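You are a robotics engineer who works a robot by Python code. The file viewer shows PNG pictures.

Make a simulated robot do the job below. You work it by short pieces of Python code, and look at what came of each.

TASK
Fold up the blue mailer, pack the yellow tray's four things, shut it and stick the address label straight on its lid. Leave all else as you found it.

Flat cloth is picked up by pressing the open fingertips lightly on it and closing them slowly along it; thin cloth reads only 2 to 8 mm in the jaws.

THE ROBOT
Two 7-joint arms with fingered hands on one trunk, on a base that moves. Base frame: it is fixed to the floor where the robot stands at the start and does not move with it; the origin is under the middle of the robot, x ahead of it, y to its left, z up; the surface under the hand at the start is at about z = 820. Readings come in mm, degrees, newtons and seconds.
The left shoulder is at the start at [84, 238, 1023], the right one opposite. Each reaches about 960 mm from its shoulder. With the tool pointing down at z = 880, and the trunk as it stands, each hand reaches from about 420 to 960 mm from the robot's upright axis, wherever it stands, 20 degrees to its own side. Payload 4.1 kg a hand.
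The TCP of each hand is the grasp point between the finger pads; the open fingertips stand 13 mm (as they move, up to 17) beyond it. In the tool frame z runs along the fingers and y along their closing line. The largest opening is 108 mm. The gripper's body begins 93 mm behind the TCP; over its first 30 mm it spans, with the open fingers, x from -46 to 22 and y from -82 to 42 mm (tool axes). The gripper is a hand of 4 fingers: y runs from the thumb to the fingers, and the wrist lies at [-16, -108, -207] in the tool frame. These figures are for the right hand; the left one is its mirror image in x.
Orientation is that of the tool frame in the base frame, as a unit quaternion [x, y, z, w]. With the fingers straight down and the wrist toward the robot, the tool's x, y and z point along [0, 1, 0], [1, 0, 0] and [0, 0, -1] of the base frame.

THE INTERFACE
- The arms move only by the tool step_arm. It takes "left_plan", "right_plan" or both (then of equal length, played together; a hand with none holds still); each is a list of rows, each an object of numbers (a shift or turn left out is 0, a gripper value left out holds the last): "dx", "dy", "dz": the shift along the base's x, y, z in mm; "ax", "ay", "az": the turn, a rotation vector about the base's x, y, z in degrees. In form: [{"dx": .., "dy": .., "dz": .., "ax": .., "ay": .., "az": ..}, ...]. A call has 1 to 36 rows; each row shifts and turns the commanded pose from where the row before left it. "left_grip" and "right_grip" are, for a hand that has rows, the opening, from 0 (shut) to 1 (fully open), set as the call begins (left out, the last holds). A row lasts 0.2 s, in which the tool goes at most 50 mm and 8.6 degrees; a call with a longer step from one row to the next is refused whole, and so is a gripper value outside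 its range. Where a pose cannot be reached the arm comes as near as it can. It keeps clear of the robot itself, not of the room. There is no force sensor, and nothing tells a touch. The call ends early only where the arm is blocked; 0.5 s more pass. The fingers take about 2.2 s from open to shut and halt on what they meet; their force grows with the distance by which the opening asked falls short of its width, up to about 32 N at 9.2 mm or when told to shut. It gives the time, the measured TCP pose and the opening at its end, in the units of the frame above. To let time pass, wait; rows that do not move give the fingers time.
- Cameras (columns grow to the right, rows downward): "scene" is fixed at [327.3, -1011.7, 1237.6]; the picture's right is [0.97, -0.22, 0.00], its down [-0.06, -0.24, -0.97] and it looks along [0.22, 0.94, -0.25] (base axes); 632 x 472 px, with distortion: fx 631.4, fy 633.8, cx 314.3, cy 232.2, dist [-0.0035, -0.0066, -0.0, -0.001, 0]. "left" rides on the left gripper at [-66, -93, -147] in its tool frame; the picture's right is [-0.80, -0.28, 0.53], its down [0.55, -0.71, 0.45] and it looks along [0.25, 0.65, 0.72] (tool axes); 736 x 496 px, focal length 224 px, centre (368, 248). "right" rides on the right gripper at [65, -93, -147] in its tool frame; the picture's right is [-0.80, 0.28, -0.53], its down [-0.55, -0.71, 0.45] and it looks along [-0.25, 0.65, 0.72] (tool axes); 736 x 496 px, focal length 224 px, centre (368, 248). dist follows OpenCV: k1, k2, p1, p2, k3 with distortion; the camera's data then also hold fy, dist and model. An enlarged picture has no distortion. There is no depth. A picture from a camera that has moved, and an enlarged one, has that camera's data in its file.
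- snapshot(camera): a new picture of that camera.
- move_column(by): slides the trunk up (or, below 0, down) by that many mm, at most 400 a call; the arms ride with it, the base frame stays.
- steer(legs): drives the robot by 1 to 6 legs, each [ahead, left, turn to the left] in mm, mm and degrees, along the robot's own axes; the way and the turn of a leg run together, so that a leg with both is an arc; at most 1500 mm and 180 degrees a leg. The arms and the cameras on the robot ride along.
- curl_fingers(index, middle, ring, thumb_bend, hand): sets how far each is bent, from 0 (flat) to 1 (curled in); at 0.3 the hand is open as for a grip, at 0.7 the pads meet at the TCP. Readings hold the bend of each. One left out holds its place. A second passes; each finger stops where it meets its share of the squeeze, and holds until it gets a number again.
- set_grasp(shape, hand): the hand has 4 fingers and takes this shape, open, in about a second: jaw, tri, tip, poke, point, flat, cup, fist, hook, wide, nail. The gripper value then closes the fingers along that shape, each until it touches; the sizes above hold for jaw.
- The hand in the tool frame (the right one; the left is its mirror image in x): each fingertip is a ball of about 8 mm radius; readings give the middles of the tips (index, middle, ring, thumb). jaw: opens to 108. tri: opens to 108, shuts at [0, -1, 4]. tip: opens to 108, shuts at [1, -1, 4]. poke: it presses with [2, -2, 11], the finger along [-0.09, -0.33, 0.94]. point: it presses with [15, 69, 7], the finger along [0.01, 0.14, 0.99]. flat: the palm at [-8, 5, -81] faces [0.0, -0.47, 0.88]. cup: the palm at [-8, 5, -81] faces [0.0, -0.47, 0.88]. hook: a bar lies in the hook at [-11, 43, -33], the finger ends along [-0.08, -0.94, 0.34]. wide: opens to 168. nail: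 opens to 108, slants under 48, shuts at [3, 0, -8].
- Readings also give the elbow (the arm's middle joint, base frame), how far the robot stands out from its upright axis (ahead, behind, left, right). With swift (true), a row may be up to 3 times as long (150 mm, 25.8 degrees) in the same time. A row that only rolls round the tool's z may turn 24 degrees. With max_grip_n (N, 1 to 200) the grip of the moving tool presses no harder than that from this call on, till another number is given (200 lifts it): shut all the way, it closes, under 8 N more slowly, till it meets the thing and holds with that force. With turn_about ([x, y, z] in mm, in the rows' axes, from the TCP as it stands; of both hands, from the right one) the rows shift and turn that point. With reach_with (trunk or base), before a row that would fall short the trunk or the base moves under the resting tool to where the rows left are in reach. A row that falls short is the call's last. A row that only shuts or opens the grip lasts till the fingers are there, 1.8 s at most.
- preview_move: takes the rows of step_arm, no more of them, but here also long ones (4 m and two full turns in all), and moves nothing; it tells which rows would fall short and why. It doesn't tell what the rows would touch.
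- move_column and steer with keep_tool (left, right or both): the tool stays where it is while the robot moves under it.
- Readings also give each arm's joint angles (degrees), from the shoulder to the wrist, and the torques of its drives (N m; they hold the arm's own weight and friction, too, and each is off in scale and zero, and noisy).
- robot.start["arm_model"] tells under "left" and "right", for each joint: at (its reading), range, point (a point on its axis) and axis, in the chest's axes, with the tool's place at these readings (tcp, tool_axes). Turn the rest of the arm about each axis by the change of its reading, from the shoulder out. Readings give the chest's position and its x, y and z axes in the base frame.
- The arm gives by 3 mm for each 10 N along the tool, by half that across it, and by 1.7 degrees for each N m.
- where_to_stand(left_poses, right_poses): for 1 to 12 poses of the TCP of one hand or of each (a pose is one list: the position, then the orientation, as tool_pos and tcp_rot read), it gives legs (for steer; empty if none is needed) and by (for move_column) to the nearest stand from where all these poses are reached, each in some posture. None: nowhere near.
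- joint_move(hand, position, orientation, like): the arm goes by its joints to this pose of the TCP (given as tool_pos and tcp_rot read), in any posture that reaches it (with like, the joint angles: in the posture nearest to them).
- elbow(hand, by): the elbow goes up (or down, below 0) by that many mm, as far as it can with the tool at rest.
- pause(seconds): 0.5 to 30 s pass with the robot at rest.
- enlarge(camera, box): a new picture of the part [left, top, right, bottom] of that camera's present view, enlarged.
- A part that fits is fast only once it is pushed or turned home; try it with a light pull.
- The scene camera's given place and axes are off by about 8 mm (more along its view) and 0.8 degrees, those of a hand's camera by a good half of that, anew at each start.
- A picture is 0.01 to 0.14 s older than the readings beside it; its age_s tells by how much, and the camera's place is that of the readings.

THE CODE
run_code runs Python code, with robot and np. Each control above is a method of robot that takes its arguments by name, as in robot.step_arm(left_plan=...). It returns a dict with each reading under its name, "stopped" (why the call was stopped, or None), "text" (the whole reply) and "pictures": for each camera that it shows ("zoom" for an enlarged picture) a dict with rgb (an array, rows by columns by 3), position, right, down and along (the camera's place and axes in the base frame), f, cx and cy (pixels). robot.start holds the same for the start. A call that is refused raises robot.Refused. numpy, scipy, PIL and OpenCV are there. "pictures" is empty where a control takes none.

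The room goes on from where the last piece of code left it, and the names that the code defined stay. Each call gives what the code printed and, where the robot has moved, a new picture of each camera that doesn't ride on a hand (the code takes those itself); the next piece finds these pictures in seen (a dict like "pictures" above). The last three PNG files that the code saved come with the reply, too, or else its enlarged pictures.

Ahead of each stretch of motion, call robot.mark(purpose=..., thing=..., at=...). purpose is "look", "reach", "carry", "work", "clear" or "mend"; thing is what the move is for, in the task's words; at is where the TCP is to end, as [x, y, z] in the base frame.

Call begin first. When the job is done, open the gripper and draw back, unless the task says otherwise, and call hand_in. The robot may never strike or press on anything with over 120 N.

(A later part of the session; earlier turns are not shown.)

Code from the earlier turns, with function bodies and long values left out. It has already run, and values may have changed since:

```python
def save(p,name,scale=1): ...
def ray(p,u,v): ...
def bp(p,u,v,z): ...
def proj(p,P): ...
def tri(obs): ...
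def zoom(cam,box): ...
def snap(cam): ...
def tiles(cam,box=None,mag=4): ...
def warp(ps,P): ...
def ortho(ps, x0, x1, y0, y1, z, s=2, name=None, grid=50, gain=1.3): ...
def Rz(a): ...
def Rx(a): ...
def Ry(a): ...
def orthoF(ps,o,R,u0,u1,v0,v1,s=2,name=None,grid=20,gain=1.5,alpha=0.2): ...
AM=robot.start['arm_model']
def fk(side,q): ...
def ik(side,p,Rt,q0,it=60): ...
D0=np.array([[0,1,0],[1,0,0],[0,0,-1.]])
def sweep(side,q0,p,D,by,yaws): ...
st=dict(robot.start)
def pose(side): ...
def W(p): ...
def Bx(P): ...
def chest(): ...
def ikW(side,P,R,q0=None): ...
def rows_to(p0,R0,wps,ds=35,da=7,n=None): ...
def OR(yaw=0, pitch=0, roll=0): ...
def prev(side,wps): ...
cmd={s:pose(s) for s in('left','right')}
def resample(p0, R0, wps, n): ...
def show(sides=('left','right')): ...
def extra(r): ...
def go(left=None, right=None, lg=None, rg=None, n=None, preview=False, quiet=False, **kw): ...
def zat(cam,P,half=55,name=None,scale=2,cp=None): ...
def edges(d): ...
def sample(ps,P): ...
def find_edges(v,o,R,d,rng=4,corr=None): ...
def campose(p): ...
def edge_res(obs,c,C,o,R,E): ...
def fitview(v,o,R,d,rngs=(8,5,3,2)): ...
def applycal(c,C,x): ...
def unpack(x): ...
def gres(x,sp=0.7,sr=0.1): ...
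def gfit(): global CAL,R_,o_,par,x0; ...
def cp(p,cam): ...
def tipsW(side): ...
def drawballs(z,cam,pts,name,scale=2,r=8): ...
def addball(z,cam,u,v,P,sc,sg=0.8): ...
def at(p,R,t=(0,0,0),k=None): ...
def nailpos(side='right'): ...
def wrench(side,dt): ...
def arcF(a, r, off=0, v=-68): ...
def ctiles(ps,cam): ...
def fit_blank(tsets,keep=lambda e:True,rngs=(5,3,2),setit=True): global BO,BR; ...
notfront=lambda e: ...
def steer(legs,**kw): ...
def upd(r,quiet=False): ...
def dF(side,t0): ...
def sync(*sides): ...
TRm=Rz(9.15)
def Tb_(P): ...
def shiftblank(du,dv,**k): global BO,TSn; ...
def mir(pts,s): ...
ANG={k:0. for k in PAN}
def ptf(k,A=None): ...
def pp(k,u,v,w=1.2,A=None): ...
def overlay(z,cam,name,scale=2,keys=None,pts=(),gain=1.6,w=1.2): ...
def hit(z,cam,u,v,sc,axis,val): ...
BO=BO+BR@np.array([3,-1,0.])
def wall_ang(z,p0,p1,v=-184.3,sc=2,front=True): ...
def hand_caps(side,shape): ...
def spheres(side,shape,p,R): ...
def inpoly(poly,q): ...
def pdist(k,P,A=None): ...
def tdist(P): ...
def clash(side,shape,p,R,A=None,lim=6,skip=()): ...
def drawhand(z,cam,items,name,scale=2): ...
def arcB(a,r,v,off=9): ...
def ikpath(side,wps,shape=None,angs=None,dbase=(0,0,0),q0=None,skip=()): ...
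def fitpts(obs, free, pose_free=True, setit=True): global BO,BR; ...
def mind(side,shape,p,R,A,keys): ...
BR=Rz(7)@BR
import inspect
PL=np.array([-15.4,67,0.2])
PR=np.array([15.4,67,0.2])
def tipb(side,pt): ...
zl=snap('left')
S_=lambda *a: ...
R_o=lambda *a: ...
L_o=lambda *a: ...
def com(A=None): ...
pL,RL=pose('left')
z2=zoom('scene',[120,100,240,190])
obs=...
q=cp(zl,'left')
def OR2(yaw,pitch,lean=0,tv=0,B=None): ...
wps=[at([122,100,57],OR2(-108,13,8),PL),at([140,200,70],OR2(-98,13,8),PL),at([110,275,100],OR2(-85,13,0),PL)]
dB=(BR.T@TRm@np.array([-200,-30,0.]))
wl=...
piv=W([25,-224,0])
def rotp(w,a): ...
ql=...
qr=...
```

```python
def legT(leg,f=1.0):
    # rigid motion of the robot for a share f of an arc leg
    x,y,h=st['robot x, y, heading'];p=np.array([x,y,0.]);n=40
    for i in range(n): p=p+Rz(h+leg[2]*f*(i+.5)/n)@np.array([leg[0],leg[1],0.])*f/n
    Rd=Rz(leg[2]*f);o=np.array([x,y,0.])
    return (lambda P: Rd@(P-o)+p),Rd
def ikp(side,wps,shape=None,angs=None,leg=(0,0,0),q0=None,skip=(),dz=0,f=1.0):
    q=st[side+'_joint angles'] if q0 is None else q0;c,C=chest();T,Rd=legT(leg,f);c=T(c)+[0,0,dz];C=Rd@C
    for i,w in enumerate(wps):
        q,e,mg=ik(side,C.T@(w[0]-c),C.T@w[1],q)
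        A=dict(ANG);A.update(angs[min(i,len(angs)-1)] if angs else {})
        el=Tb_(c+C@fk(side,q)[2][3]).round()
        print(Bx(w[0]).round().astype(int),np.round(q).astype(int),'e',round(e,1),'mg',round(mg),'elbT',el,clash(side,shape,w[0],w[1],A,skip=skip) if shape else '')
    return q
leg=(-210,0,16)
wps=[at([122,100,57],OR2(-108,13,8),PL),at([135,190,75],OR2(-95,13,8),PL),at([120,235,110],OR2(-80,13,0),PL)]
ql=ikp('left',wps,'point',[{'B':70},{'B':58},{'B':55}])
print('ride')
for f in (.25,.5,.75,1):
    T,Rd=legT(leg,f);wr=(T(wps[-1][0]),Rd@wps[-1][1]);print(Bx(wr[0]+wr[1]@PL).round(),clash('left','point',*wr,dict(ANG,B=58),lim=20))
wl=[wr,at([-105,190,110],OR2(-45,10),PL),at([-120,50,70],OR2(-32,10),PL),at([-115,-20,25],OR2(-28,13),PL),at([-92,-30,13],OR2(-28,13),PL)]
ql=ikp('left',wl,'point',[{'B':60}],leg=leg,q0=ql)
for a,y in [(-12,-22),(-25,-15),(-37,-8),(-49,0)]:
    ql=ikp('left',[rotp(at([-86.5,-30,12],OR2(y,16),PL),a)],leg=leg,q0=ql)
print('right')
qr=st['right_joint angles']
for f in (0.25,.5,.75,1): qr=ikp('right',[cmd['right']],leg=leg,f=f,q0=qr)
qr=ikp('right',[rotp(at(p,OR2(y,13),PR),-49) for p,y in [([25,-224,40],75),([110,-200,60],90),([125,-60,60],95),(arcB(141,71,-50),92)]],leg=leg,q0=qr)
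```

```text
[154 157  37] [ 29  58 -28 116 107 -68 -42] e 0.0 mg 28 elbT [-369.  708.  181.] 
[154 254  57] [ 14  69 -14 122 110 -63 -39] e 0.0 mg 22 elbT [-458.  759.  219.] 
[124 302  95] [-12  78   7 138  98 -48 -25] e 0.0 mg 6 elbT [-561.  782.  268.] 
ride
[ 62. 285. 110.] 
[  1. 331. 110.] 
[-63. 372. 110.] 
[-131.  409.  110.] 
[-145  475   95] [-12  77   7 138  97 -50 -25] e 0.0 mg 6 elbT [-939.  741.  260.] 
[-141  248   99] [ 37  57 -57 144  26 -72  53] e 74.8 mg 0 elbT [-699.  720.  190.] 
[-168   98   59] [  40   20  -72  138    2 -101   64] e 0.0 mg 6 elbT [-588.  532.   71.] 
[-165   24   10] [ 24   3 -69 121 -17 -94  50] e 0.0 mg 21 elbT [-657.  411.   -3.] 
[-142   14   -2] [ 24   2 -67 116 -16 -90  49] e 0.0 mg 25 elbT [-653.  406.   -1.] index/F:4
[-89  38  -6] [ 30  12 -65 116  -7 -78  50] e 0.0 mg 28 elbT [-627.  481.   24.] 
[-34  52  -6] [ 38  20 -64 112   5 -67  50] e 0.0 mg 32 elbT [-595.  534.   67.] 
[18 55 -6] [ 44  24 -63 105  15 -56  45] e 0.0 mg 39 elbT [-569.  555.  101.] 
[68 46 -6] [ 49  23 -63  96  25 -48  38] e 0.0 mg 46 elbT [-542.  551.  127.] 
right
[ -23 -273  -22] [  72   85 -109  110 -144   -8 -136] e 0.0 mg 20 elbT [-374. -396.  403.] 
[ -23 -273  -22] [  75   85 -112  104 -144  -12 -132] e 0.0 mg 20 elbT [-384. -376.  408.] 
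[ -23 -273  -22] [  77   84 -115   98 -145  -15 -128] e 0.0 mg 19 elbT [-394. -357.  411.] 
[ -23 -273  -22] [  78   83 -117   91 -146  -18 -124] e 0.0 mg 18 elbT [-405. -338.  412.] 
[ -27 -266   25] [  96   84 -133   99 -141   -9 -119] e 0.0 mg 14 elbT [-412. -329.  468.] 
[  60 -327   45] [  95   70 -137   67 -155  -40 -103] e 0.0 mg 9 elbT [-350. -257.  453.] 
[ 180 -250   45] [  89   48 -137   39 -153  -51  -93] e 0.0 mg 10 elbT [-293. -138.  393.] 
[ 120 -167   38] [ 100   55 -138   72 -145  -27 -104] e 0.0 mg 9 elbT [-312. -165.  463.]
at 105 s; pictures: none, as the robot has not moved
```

```python
leg=(-235,0,13)
ql=st['left_joint angles']
for f in (.33,.66,1): ql=ikp('left',[cmd['left']],leg=leg,f=f,q0=ql)
wl=[at([122,100,57],OR2(-108,13,8),PL),at([130,185,80],OR2(-90,10,5),PL),at([55,205,108],OR2(-65,5,0),PL),at([-40,140,112],OR2(-45,0),PL),at([-110,45,100],OR2(-32,5),PL),at([-113,-15,45],OR2(-28,13),PL),at([-97,-30,13],OR2(-26,15),PL)]
ql=ikp('left',wl,'point',[{'B':70},{'B':58},{'B':84},{'B':84}],leg=leg,q0=ql)
for a,y in [(-12,-22),(-25,-15),(-37,-8),(-49,0)]:
    ql=ikp('left',[rotp(at([-86.5,-30,12],OR2(y,16),PL),a)],leg=leg,q0=ql)
print('right')
qr=st['right_joint angles']
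for f in (0.25,.5,.75,1): qr=ikp('right',[cmd['right']],leg=leg,f=f,q0=qr)
qr=ikp('right',[rotp(at(p,OR2(y,13),PR),-49) for p,y in [([25,-224,40],75),([110,-200,60],90),([125,-60,60],95),(arcB(141,71,-50),92)]],leg=leg,q0=qr)
```

```text
[130 102  39] [ 45  45 -40 105  99 -67 -47] e 0.0 mg 39 elbT [-385.  650.  180.] 
[130 102  39] [ 55  33 -41  80 101 -74 -59] e 0.0 mg 41 elbT [-422.  585.  195.] 
[130 102  39] [ 74  10 -28  29  91 -87 -85] e 0.0 mg 27 elbT [-445.  440.  266.] 
[154 157  37] [ 72  14 -24  29  90 -94 -78] e 32.7 mg 21 elbT [-452.  472.  263.] 
[144 251  67] [ 61  33 -33  62  97 -80 -54] e 0.0 mg 35 elbT [-517.  594.  230.] 
[ 41 272 102] [ 52  57 -48 113  76 -57   2] e 0.0 mg 31 elbT [-630.  709.  252.] 
[-76 198 112] [ 62  55 -68 136  46 -70  58] e 0.0 mg 8 elbT [-589.  691.  286.] 
[-158   93   94] [ 68  33 -82 139  26 -93  91] e 0.0 mg 5 elbT [-499.  579.  249.] 
[-163   29   30] [ 40  13 -74 124  -5 -98  69] e 0.0 mg 17 elbT [-582.  472.   61.] 
[-148   12   -4] [ 26   4 -66 114 -18 -89  54] e 0.0 mg 26 elbT [-656.  413.    4.] 
[-89  38  -6] [ 32  14 -63 114  -5 -77  52] e 0.0 mg 30 elbT [-626.  486.   34.] 
[-34  52  -6] [ 39  22 -62 110   6 -65  50] e 0.0 mg 34 elbT [-598.  535.   74.] 
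[18 55 -6] [ 44  25 -61 103  16 -55  45] e 0.0 mg 41 elbT [-573.  552.  106.] 
[68 46 -6] [ 49  24 -61  93  26 -47  37] e 0.0 mg 47 elbT [-547.  547.  132.] 
right
[ -23 -273  -22] [  75   83 -111  108 -143   -9 -136] e 0.0 mg 21 elbT [-376. -393.  404.] 
[ -23 -273  -22] [  79   81 -115  101 -144  -13 -130] e 0.0 mg 20 elbT [-387. -368.  410.] 
[ -23 -273  -22] [  81   78 -119   92 -144  -17 -125] e 0.0 mg 20 elbT [-401. -343.  412.] 
[ -23 -273  -22] [  83   75 -122   83 -145  -21 -120] e 0.0 mg 19 elbT [-417. -317.  411.] 
[ -27 -266   25] [  98   76 -134   92 -141  -12 -115] e 0.0 mg 13 elbT [-424. -307.  468.] 
[  60 -327   45] [  93   61 -137   56 -154  -46 -100] e 0.0 mg 10 elbT [-366. -234.  432.] 
[ 180 -250   45] [  79   33 -122    5 -164  -67  -82] e 23.3 mg 0 elbT [-326.  -84.  301.] 
[ 120 -167   38] [  98   47 -138   62 -146  -33  -99] e 0.0 mg 9 elbT [-337. -143.  444.]
at 105 s; pictures: none, as the robot has not moved
```

```python
wl=[at([118,95,57],OR2(-108,13,8),PL,3),at([130,190,80],OR2(-90,10,5),PL,3)]
r=go(left=wl,preview=True)
robot.mark(purpose='mend',thing='blue mailer: leave the back wall to push the blank back onto the table',at=list(wl[-1][0]))
go(left=wl)
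S0=snap('scene')
za=zat('scene',W([0,0,130]),half=95)
overlay(za,'scene','a.png',scale=2.0)
zl=snap('left');overlay(zl,'left','l.png',scale=1.6,gain=1.2)
zr=snap('right');overlay(zr,'right','r.png',scale=1.6,gain=1.2)
```

```text
every row is in reach
left fingertips at the last pose, as now bent (base frame): [[266.0, 887.0, 899.0], [252.0, 977.0, 944.0], [265.0, 987.0, 949.0], [253.0, 924.0, 922.0]]
  >> left joints allow a turn about the tool's z of: [180.0, -40.0]
left box [145.4 257.   67.2] err [ 1.1  1.  -0.1] [ 0.1  0.1 -0.3] w 0.0 q [8, 61, -3, 130, 96, -72, -27]
   tips [[131.3, 189.4, 80.3], [162.2, 274.9, 124.9], [178.3, 278.3, 130.1], [136.7, 228.0, 102.6]]
at 107 s; pictures: scene, a.png, l.png, r.png
```

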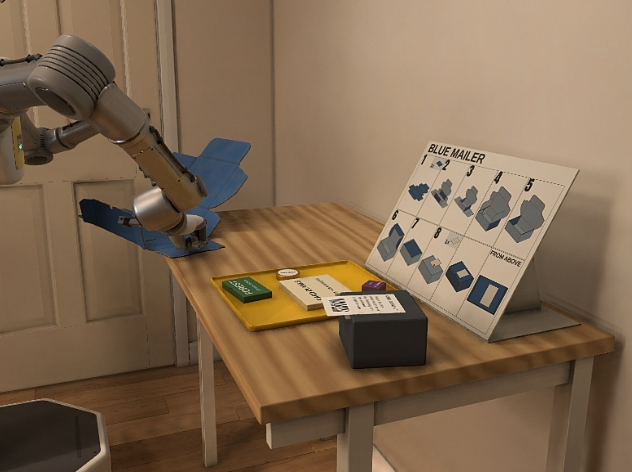

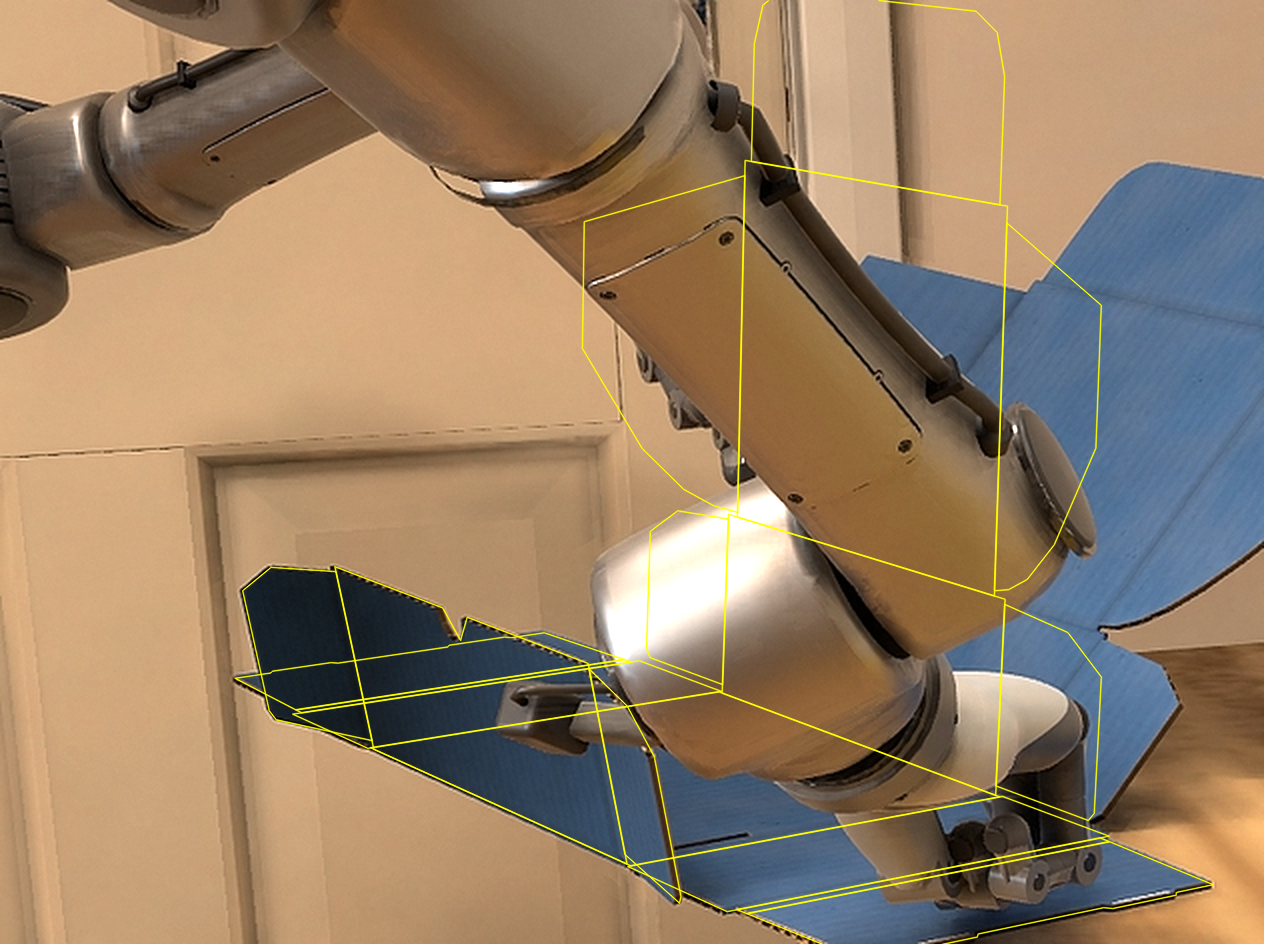

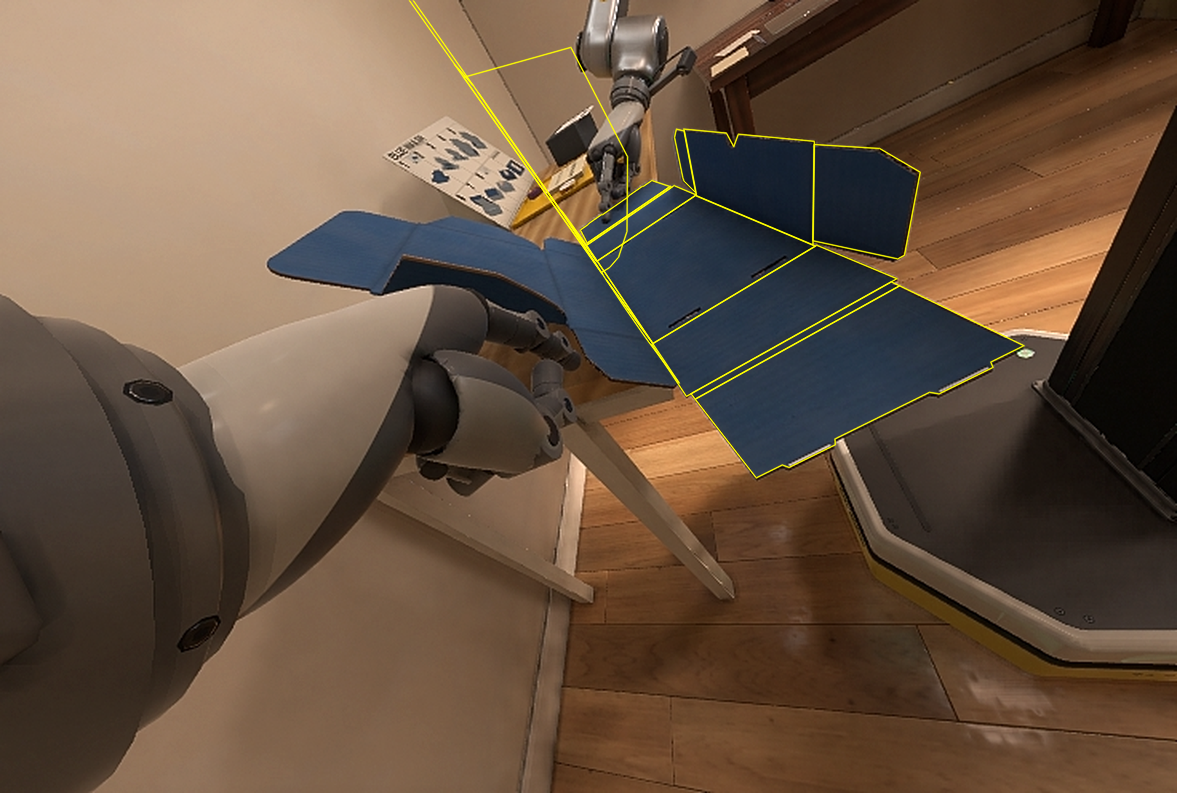

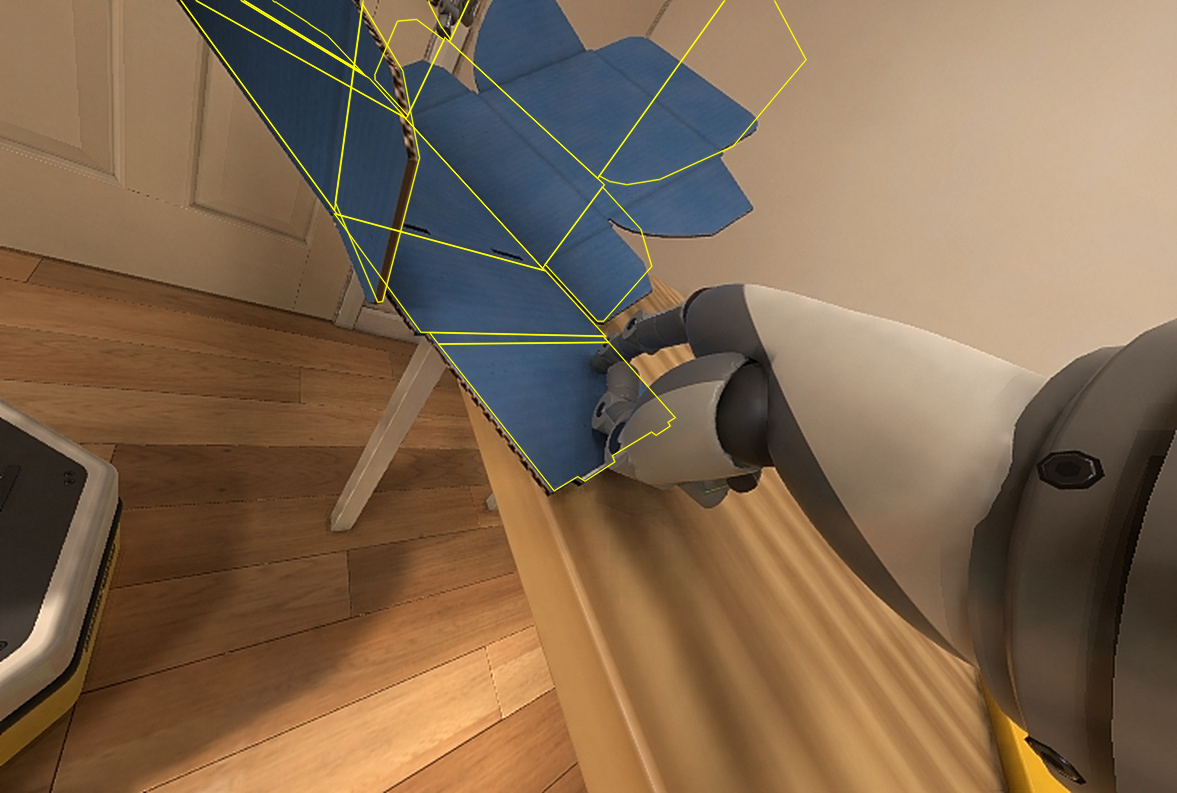

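```python
obs=[S_(1213,884,'IR',70.5,-273.8,1.2),S_(333,567,'F',-153,113,1.2),S_(241,590,'eFL',-135.2,184.3,1.2),S_(234,679,'IL',-70.5,273.8,1.2),
S_(1182,706,'eBR',135.2,-184.3,1.2),S_(1165,667,'eBR',147.8,-159.3,1.2),S_(866,257,'dL',271.8,171.9,1.2),S_(1041,280,'lid',302,105,1.2),
R_o(549,494,'IR',-70.5,-273.8,1.2),R_o(752,208,'dR',271.8,-171.9,1.2),R_o(716,235,'dR',219,-171.9,1.2),R_o(650,291,'eBR',135.2,-184.3,1.2),
L_o(755,477,'IL',70.5,273.8,1.2),L_o(1025,346,'IL',-70.5,273.8,1.2),L_o(920,172,'eFL',-135.2,184.3,1.2),L_o(612,380,'eBL',135.2,184.3,1.2),L_o(400,256,'dL',271.8,171.9,1.2),L_o(500,275,'dL',219,171.9,1.2)]
ANG.update(B=55,lid=-2)
for i in range(2): fitpts(obs,['F','B','lid','dL','eFL','dR','eBR','eBL'])
print(Tb_(BO),np.degrees(np.arctan2(BR[1,0],BR[0,0]))-9.15,'com',Tb_(W(com())).round())
overlay(zl,'left','l.png',scale=1.6,gain=1.2)
P_,R_,pts,axs=fk('left',[0,0,0,90,0,0,0]);print(np.linalg.norm(np.diff(pts,axis=0),axis=1).round(),pts.round())
for q4 in (10,30,60,90,120,130,140,144):
    _,_,pts,_=fk('left',[0,0,0,q4,0,0,0]);print(q4,round(np.linalg.norm(pts[5]-pts[1])),end='; ')
print(np.array(AM['left']['tool_axes'])@(np.array(AM['left']['point'][5])-AM['left']['tcp']),np.array(AM['left']['tool_axes'])@(np.array(AM['left']['point'][6])-AM['left']['tcp']))
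```

```text
shift [-0.3  0.1 -0.1] {'F': 82.7, 'B': 45.9, 'lid': 0.1, 'dL': 44.3, 'eFL': -11.0, 'dR': -0.4, 'eBR': -0.5, 'eBL': -0.0} res [0.7 0.2 0.2 0.6 0.2 0.4 1.3 2.3 0.8 0.8 1.4 1.6 0.3 0.4 0.2 0.6 1.  1.4]
shift [-0.  0. -0.] {'F': 82.7, 'B': 45.9, 'lid': 0.1, 'dL': 44.3, 'eFL': -11.0, 'dR': -0.4, 'eBR': -0.5, 'eBL': -0.0} res [0.7 0.2 0.2 0.6 0.2 0.4 1.3 2.3 0.8 0.8 1.4 1.6 0.3 0.4 0.2 0.6 1.  1.4]
[-209.87289342  161.82225583    0.        ] 19.26900727474844 com [-151.  182.   49.]
[ 74. 115. 270. 110. 234.  55.] [[  66.  164.    1.]
 [  66.  238.    1.]
 [  67.  238. -114.]
 [  99.  238. -382.]
 [ 205.  238. -413.]
 [ 429.  304. -412.]
 [ 484.  304. -412.]]
10 719; 30 708; 60 653; 90 554; 120 419; 130 367; 140 314; 144 292; [  16.23008 -108.22253 -206.95346] [  16.16016  -75.09347 -163.04638]
at 107 s; pictures: l.png
```

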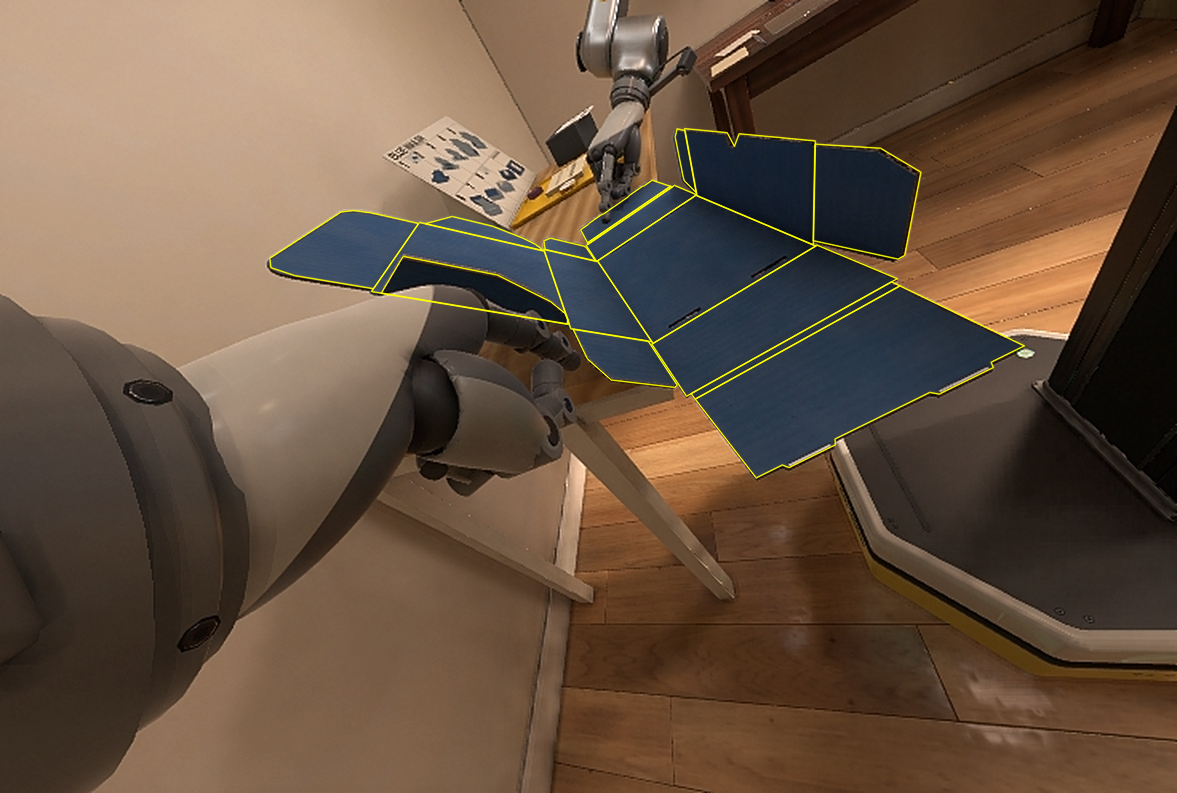

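```python
sync('left')
piv=W([25.5,-224,0])
wl=[at([90,170,70],OR2(-95,10,-8),PL),at([55,110,40],OR2(-98,10,-15),PL),at([62,70,15],OR2(-98,10,-15),PL)]
ql=ikp('left',wl,'point')
print(clash('left','point',*at([73,65,13],OR2(-98,10,-15),PL),lim=15))
for a,y in [(0,-98),(-12,-90),(-24,-80),(-36,-68),(-46,-58)]:
    w=at([73,65,13],OR2(y,10,-15),PL);print(clash('left','point',*w,lim=8),end=' | ')
    ql=ikp('left',[rotp(w,a)],q0=ql)
print('to the front')
for p,R in [([20,50,75],OR2(-45,10,-5)),([-60,20,100],OR2(-25,5)),([-108,-10,70],OR2(-15,8)),([-100,-30,25],OR2(-15,12)),([-88,-35,13],OR2(-15,14))]:
    w=at(p,R,PL);print(clash('left','point',*w,lim=8),end=' | ');ql=ikp('left',[rotp(w,-46)],q0=ql)
print('right')
qr=None
for p,R,b in [([30,-224,35],OR2(80,15,5),46),([120,-205,25],OR2(92,15,35),46),([140,-140,22],OR2(100,20,42),46),([135,-70,28],OR2(100,20,42),46),(arcB(46,60,-60),OR2(100,20,42),46),(arcB(70,68,-55),OR2(97,17,22),70),(arcB(95,70,-50),OR2(95,15,5),95),(arcB(141,71,-50),OR2(92,13),141)]:
    w=at(p,R,PR);print(clash('right','point',*w,dict(ANG,B=b),lim=8),end=' | ');qr=ikp('right',[rotp(w,-46)],q0=qr)
```

```text
[112 234  62] [  8  76 -19 141  85 -48 -28] e 0.0 mg 3 elbT [-488.  775.  251.] 
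[ 82 173  35] [ 18  72 -44 144  54 -44 -12] e 23.4 mg 0 elbT [-445.  760.  230.] 
[ 89 133  10] [ 26  66 -54 142  46 -44  -6] e 0.0 mg 2 elbT [-405.  737.  205.] index/base:4
index/base:2 index/B:1 middle/B:9 ring/B:-1 thumb/B:13 ring/lid:4 middle/eBL:5 ring/eBL:-2 thumb/eBL:12 ring/dL:4 palm/dL:13 index/table:4
index/base:2 index/B:1 ring/B:-1 ring/lid:4 middle/eBL:5 ring/eBL:-2 ring/dL:4 index/table:4 | [100 128   8] [ 29  67 -57 140  46 -42  -6] e 0.0 mg 4 elbT [-392.  736.  215.] 
index/base:2 index/B:1 ring/B:3 ring/eBL:3 index/table:4 | [163 110   6] [ 36  64 -56 128  67 -38 -24] e 0.0 mg 16 elbT [-357.  722.  225.] 
index/base:2 index/B:1 ring/eBL:7 index/table:4 | [220  80   3] [ 38  56 -49 116  82 -43 -40] e 0.0 mg 28 elbT [-326.  690.  198.] 
index/base:2 index/B:1 index/table:4 | [267  40  -1] [ 39  46 -41 102  87 -51 -50] e 0.0 mg 42 elbT [-296.  639.  160.] 
index/base:2 index/B:1 index/table:4 | [300   0  -4] [ 42  37 -37  90  88 -56 -56] e 0.0 mg 54 elbT [-267.  588.  143.] 
to the front
 | [236  35  60] [ 43  50 -44 113  77 -52 -16] e 0.0 mg 31 elbT [-289.  656.  192.] 
 | [134  75  94] [ 47  61 -56 139  49 -59  36] e 0.0 mg 5 elbT [-307.  698.  246.] 
 | [68 86 61] [ 38  59 -66 144  21 -67  55] e 40.5 mg 0 elbT [-337.  698.  197.] 
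 | [60 66 11] [ 29  52 -67 142   8 -63  52] e 0.0 mg 2 elbT [-367.  676.  135.] 
index/base:7 index/F:-0 | [65 53 -3] [ 26  49 -66 139   6 -61  50] e 0.0 mg 5 elbT [-380.  664.  112.] 
right
 | [ -18 -275   18] [  95   82 -130  115 -146  -12 -127] e 0.0 mg 17 elbT [-335. -385.  465.] 
ring/table:8 | [  62 -327    1] [  85   58 -130   67 -158  -65  -88] e 0.0 mg 6 elbT [-218. -297.  392.] 
middle/table:-2 ring/table:-14 | [ 126 -292  -12] [  75   44 -123   41 -153  -83  -83] e 0.0 mg 11 elbT [-184. -236.  304.] 
middle/table:4 ring/table:-8 | [ 173 -240   -6] [  77   37 -123   38 -150  -79  -80] e 0.0 mg 14 elbT [-167. -196.  303.] 
index/B:-1 index/lid:1 ring/table:3 | [ 172 -226    4] [  80   39 -124   44 -150  -76  -80] e 0.0 mg 14 elbT [-166. -201.  320.] 
index/B:-1 index/lid:2 | [ 170 -219   35] [  95   47 -131   71 -150  -51  -96] e 0.0 mg 14 elbT [-178. -222.  429.] 
index/B:-1 index/lid:1 | [ 156 -200   53] [ 104   52 -133   90 -145  -28 -112] e 0.0 mg 14 elbT [-200. -233.  491.] 
index/B:-1 index/lid:1 | [ 117 -162   38] [ 102   56 -127  104 -138  -10 -125] e 0.0 mg 20 elbT [-211. -257.  484.]
at 107 s; pictures: none, as the robot has not moved
```

```python
def TW(u,v,w=0): return np.array([475.6,533,820.5])+TRm@np.array([u,v,w],float)
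def frame(u,v,yaw): return (TW(u,v),TRm@Rz(yaw))
def atF(F,p,ori,t):
    R=OR2(*ori,B=F[1]);return (F[0]+F[1]@np.array(p,float)-R@np.asarray(t,float),R)
F0=(BO.copy(),BR.copy())
def Frot(a): return (piv+Rz(a)@(BO-piv),Rz(a)@BR)
F1=Frot(-46);F2=frame(-75,170,-35)
LP=np.array([17,114,-21.]);JF=np.array([-10,47,7.]);O3=np.zeros(3)
seqL=[cmd['left']]+[atF(F0,p,o,PL) for p,o in [([90,170,70],(-92,10,-8)),([55,110,40],(-88,10,-15))]]+[atF(Frot(a),[73,65,13],(y,10,-15),PL) for a,y in [(0,-85),(-23,-72),(-46,-58)]]+\
 [atF(F1,p,o,PL) for p,o in [([20,50,75],(-45,10,-5)),([-60,20,100],(-25,5)),([-108,-10,70],(-15,8)),([-88,-35,13],(-15,14))]]+[atF(F1,[-76,10,105],(0,0),O3),atF(F1,[-76,10,40],(0,0),O3),atF(F2,[-76,10,40],(0,0),O3)]
seqR=[cmd['right']]+[atF(F1,p,o,LP) for p,o in [([30,-215,50],(80,0,5)),([120,-205,25],(90,10,30)),([135,-70,28],(98,15,38)),(arcB(70,68,-55),(97,8,22)),(arcB(141,71,-50),(92,0)),(arcB(80,71,-50),(95,0,12)),([100,-170,25],(70,-15)),([21,-122,18],(50,-15)),([41,-70,18],(45,-15)),([-100,-168,50],(70,-15)),([-41,-70,50],(70,-15))]]+\
 [atF(F2,[-15,-116+x,z],(90,p),JF) for x,z,p in [(-170,60,30),(-170,-10,55),(-140,-20,68),(-110,60,68),(-62,108,68),(0,125,68),(59,110,42),(60,60,10),(40,35,0)]]
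def wristW(side,w): return w[0]+w[1]@np.array([16.2 if side=='left' else -16.2,-108.2,-207])
c0,C0=chest();SH={'left':np.array(AM['left']['point'][1]),'right':np.array(AM['right']['point'][1])}
res=[]
for b in range(-240,1,20):
  for s in range(-150,151,30):
    for t in range(-10,41,5):
      T,Rd=legT((b,s,t))
      for dz in (-100,0,100):
        c=T(c0)+[0,0,dz];C=Rd@C0
        d=[np.linalg.norm(wristW(sd,w)-(c+C@SH[sd])) for sd,seq in (('left',seqL),('right',seqR)) for w in seq]
        res.append((min(min(d)-315,2*(712-max(d))),b,s,t,dz,round(min(d)),round(max(d))))
res.sort(reverse=True)
for r in [r for r in res if r[4]==0][:12]+[r for r in res if r[4]==0 and r[2]==0][:6]+res[:5]: print(r)
```

```text
(np.float64(-8.031708405945835), -40, -60, -5, 0, 307, 715)
(np.float64(-9.59754149425902), -40, -90, -5, 0, 305, 712)
(np.float64(-10.890597608658311), -60, -90, 0, 0, 304, 708)
(np.float64(-11.604691120394648), -80, -90, 5, 0, 303, 705)
(np.float64(-11.941611401900957), -60, -60, 0, 0, 303, 713)
(np.float64(-13.904388171001528), -40, -30, -5, 0, 302, 719)
(np.float64(-15.3069939416946), -80, -60, 5, 0, 300, 711)
(np.float64(-15.3628531807027), -60, -30, 0, 0, 300, 718)
(np.float64(-16.84317069575019), -20, -150, -10, 0, 298, 717)
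(np.float64(-16.980454227192638), -80, -30, 5, 0, 298, 718)
(np.float64(-17.088152589171614), -40, -120, -5, 0, 298, 710)
(np.float64(-19.265843771714117), -80, -150, 0, 0, 303, 722)
(np.float64(-24.702261592276727), -40, 0, -5, 0, 300, 724)
(np.float64(-26.139130378610616), -60, 0, 0, 0, 299, 725)
(np.float64(-28.596190038330633), -80, 0, 5, 0, 299, 726)
(np.float64(-33.707170533424915), -80, 0, 10, 0, 281, 718)
(np.float64(-34.44572424751135), -20, 0, -5, 0, 281, 707)
(np.float64(-34.63460550998491), -60, 0, 5, 0, 280, 709)
(np.float64(9.46346020758358), 0, -150, 0, 100, 324, 700)
(np.float64(1.527118417376812), -20, -150, 5, 100, 317, 695)
(np.float64(1.0617555136459487), -40, -150, 5, 100, 331, 711)
(np.float64(-2.2467908011010422), 0, -120, 0, 100, 313, 702)
(np.float64(-5.341602108946063), -40, -120, 5, 100, 321, 715)
at 107 s; pictures: none, as the robot has not moved
```

```python
def dists(leg,dz=0):
    c0,C0=chest();T,Rd=legT(leg);c=T(c0)+[0,0,dz];C=Rd@C0
    for sd,seq in (('left',seqL),('right',seqR)): print(sd,[round(np.linalg.norm(wristW(sd,w)-(c+C@SH[sd]))) for w in seq])
for lg_,dz in [((0,0,0),0),((-60,-60,0),0),((-120,0,0),0),((-120,0,10),0),((0,-150,0),100),((-60,0,0),100),((-120,-60,0),0)]:
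    print(lg_,dz);dists(lg_,dz)
for sd,seq in (('left',seqL),('right',seqR)): print([tuple(Tb_(wristW(sd,w)).round().astype(int).tolist()) for w in seq],Tb_(c0+C0@SH[sd]).round())
```

```text
(0, 0, 0) 0
left [421, 348, 294, 321, 463, 601, 505, 366, 290, 324, 373, 385, 357]
right [413, 397, 604, 673, 604, 451, 560, 431, 336, 373, 242, 338, 315, 460, 513, 440, 399, 392, 334, 329, 336]
(-60, -60, 0) 0
left [500, 426, 363, 382, 528, 663, 568, 427, 345, 369, 415, 426, 400]
right [438, 428, 630, 713, 650, 507, 612, 479, 400, 443, 303, 408, 316, 456, 516, 449, 418, 424, 384, 395, 404]
(-120, 0, 0) 0
left [527, 455, 401, 427, 575, 716, 623, 485, 404, 427, 486, 496, 468]
right [506, 501, 703, 778, 716, 566, 676, 545, 450, 487, 357, 454, 383, 506, 560, 498, 469, 472, 434, 441, 449]
(-120, 0, 10) 0
left [566, 494, 440, 466, 615, 756, 664, 526, 444, 464, 526, 535, 508]
right [477, 469, 673, 745, 680, 528, 639, 509, 412, 448, 319, 415, 362, 492, 545, 479, 445, 445, 400, 403, 410]
(0, -150, 0) 100
left [536, 467, 408, 421, 546, 662, 561, 416, 354, 395, 375, 403, 384]
right [442, 406, 602, 700, 629, 500, 587, 458, 417, 464, 324, 423, 338, 507, 577, 504, 471, 478, 423, 421, 430]
(-60, 0, 0) 100
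left [504, 438, 397, 427, 561, 694, 592, 451, 388, 431, 450, 474, 448]
right [515, 488, 696, 771, 695, 543, 647, 520, 433, 467, 342, 429, 413, 563, 621, 550, 511, 507, 445, 429, 434]
(-120, -60, 0) 0
left [552, 478, 415, 435, 583, 720, 627, 486, 402, 423, 474, 484, 458]
right [488, 483, 682, 767, 707, 565, 670, 537, 456, 499, 360, 465, 356, 484, 543, 482, 457, 467, 435, 450, 459]
[(-173, 597, 250), (-236, 552, 247), (-284, 474, 214), (-262, 435, 184), (-110, 457, 172), (35, 425, 159), (-42, 420, 237), (-173, 386, 291), (-265, 368, 251), (-271, 349, 172), (-187, 277, 312), (-187, 277, 247), (-211, 297, 247)] [-534.  406.  352.]
[(-230, -242, 144), (-196, -240, 236), (-42, -336, 134), (56, -240, 82), (33, -194, 181), (-95, -102, 239), (13, -154, 241), (-120, -165, 262), (-210, -44, 255), (-176, 6, 255), (-297, -73, 287), (-200, -12, 287), (-385, -257, 168), (-398, -276, -14), (-376, -245, -84), (-359, -220, -4), (-331, -181, 44), (-296, -130, 61), (-263, -83, 165), (-223, -26, 244), (-215, -14, 249)] [-524.  -63.  373.]
at 107 s; pictures: none, as the robot has not moved
```

```python
leg=(-65,-20,0);T,Rd=legT(leg)
print(Bx(T(cmd['left'][0])+cmd['left'][1]@PL).round(),clash('left','point',T(cmd['left'][0]),cmd['left'][1],lim=20))
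robot.mark(purpose='mend',thing='blue mailer: make room to push the blank back onto the table',at=list(T(cmd['left'][0])))
steer([list(leg)],keep_tool='right');sync('left');show()
print(tipb('right',PR),tipb('left',PL))
zl=snap('left');overlay(zl,'left','l.png',scale=1.6,gain=1.2)
```

```text
[ 63. 193.  80.] 
base [-157.4  603.1    9.3] [-219.   573.1    9.8]
left box [ 76.6 259.5  66.7] err [0. 0. 0.] [0. 0. 0.] w 0.0 q [8, 61, -3, 130, 96, -72, -27]
   tips [[62.6, 191.9, 80.0], [93.5, 277.6, 124.4], [109.6, 281.0, 129.5], [68.1, 230.6, 102.1]]
right box [ -19.3 -272.2  -15.5] err [2.5 0.9 6.9] [ 1.3 -1.7  0.1] w 0.0 q [77, 78, -111, 106, -137, -10, -141]
   tips [[26.3, -224.4, 6.8], [-37.3, -296.0, 39.4], [-32.8, -313.4, 45.0], [-7.3, -251.2, 23.9]]
[  26.  -225.3    6.3] [ 62.  193.6  79.4]
at 109 s; pictures: scene, l.png
```

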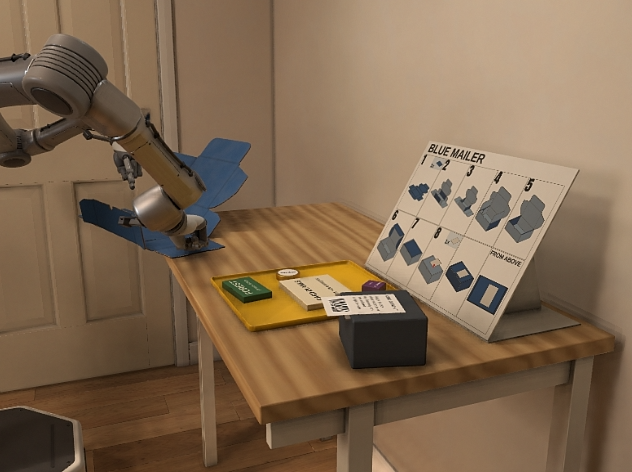

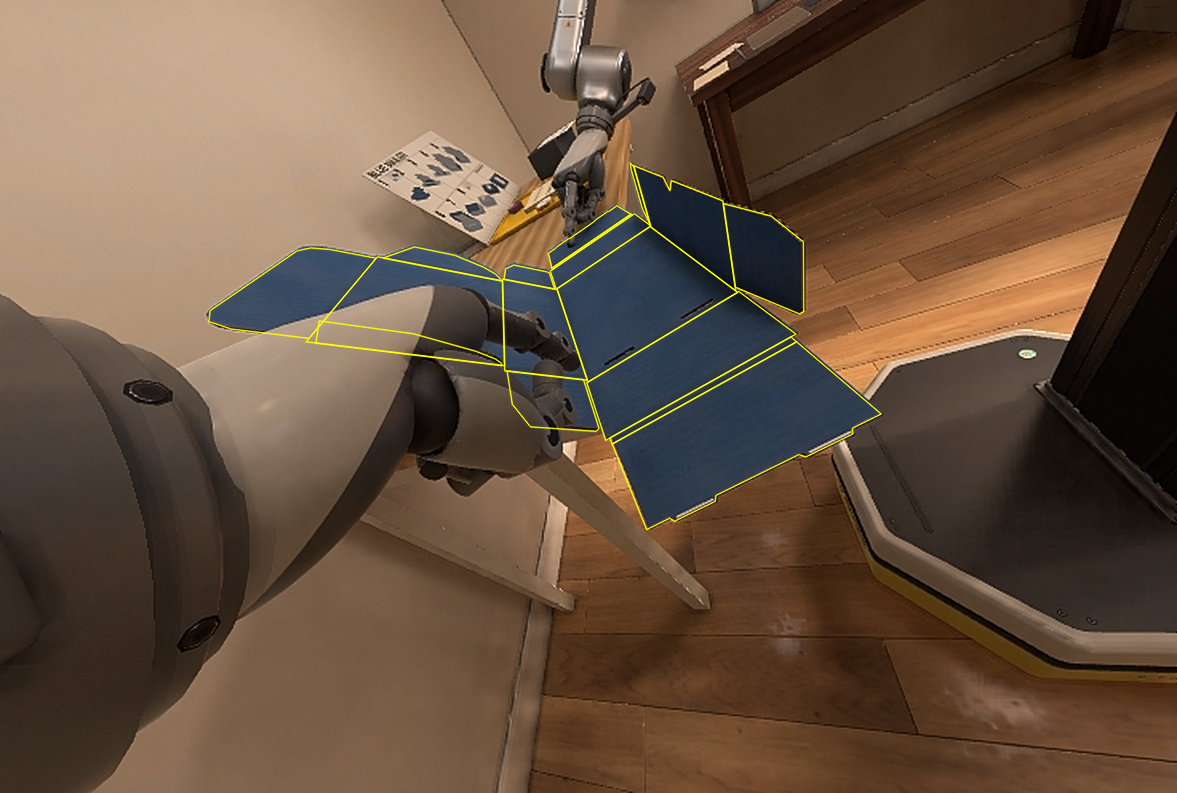

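```python
piv=W([26,-224.5,0])
wl=[atF(F0,[52,130,45],(-86,10,-8),PL)+(3,),atF(F0,[58,75,16],(-80,10,-12),PL)+(3,)]
for a,y in [(0,-78),(-8,-75),(-16,-72),(-24,-68),(-32,-64),(-40,-60),(-46,-57)]:
    wl.append(atF(Frot(a),[73,65,12.5],(y,10,-12),PL)+(2,))
for w in wl[:3]: print(clash('left','point',w[0],w[1],lim=8))
ikp('left',wl)
r=go(left=wl,preview=True)
```

```text
index/base:5 index/table:7
index/base:1 index/B:0 ring/B:7 ring/eBL:6 index/table:4
[ 64 197  35] [ 13  69 -31 140  64 -47 -10] e 0.0 mg 4 elbT [-526.  736.  206.] 
[ 64 143   6] [ 19  62 -48 138  34 -45  10] e 0.0 mg 6 elbT [-493.  710.  171.] 
[ 77 133   2] [ 24  63 -54 135  29 -42  17] e 0.0 mg 9 elbT [-473.  710.  184.] 
[122 123   1] [ 32  65 -57 127  44 -34   6] e 0.0 mg 17 elbT [-439.  707.  211.] 
[166 107   0] [ 39  62 -57 119  64 -33 -13] e 0.0 mg 25 elbT [-406.  692.  219.] 
[207  85  -1] [ 40  55 -50 108  79 -40 -31] e 0.0 mg 36 elbT [-380.  662.  196.] 
[244  59  -2] [ 41  45 -40  96  86 -51 -45] e 0.0 mg 48 elbT [-353.  616.  164.] 
[277  28  -3] [ 45  36 -34  82  89 -59 -57] e 0.0 mg 56 elbT [-319.  563.  154.] 
[299   2  -3] [ 50  30 -31  70  90 -65 -65] e 0.0 mg 50 elbT [-291.  519.  161.] 
every row is in reach
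left fingertips at the last pose, as now bent (base frame): [[505.0, 734.0, 833.0], [498.0, 826.0, 874.0], [511.0, 834.0, 883.0], [494.0, 773.0, 852.0]]
at 109 s; pictures: scene
```

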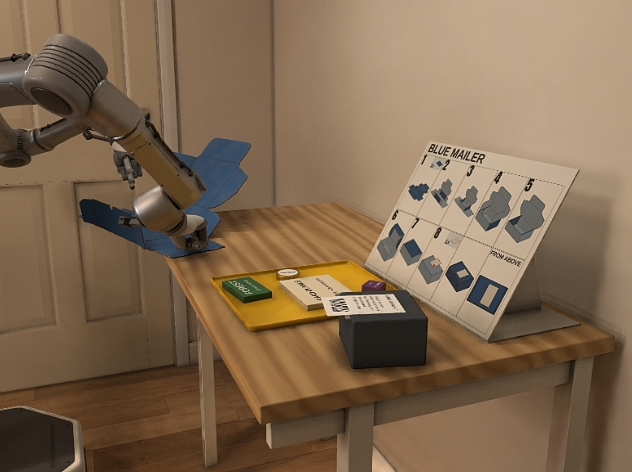

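```python
robot.mark(purpose='mend',thing='blue mailer: push the blank back onto the table',at=list(wl[-1][0]))
go(left=wl)
BO,BR=Frot(-46)
print(tipb('right',PR),tipb('left',PL))
S0=snap('scene')
za=zat('scene',W([40,0,90]),half=105)
overlay(za,'scene','a.png',scale=2.0)
zl=snap('left');overlay(zl,'left','l.png',scale=1.6,gain=1.2)
zr=snap('right');overlay(zr,'right','r.png',scale=1.6,gain=1.2)
```

```text
>> left joints allow a turn about the tool's z of: [50.0, -220.0]
left box [298.7  -0.7  -3.4] err [-0.1 -2.3  0.1] [-0.3  0.1 -0.1] w 103.7 q [48, 29, -29, 72, 88, -66, -64]
   tips [[266.7, -60.2, 14.4], [305.6, 23.5, 54.1], [320.5, 24.6, 62.8], [275.8, -20.8, 31.8]]
[  27.9 -223.8    8.1] [74.5 63.4 12.9]
at 114 s; pictures: scene, a.png, l.png, r.png
```

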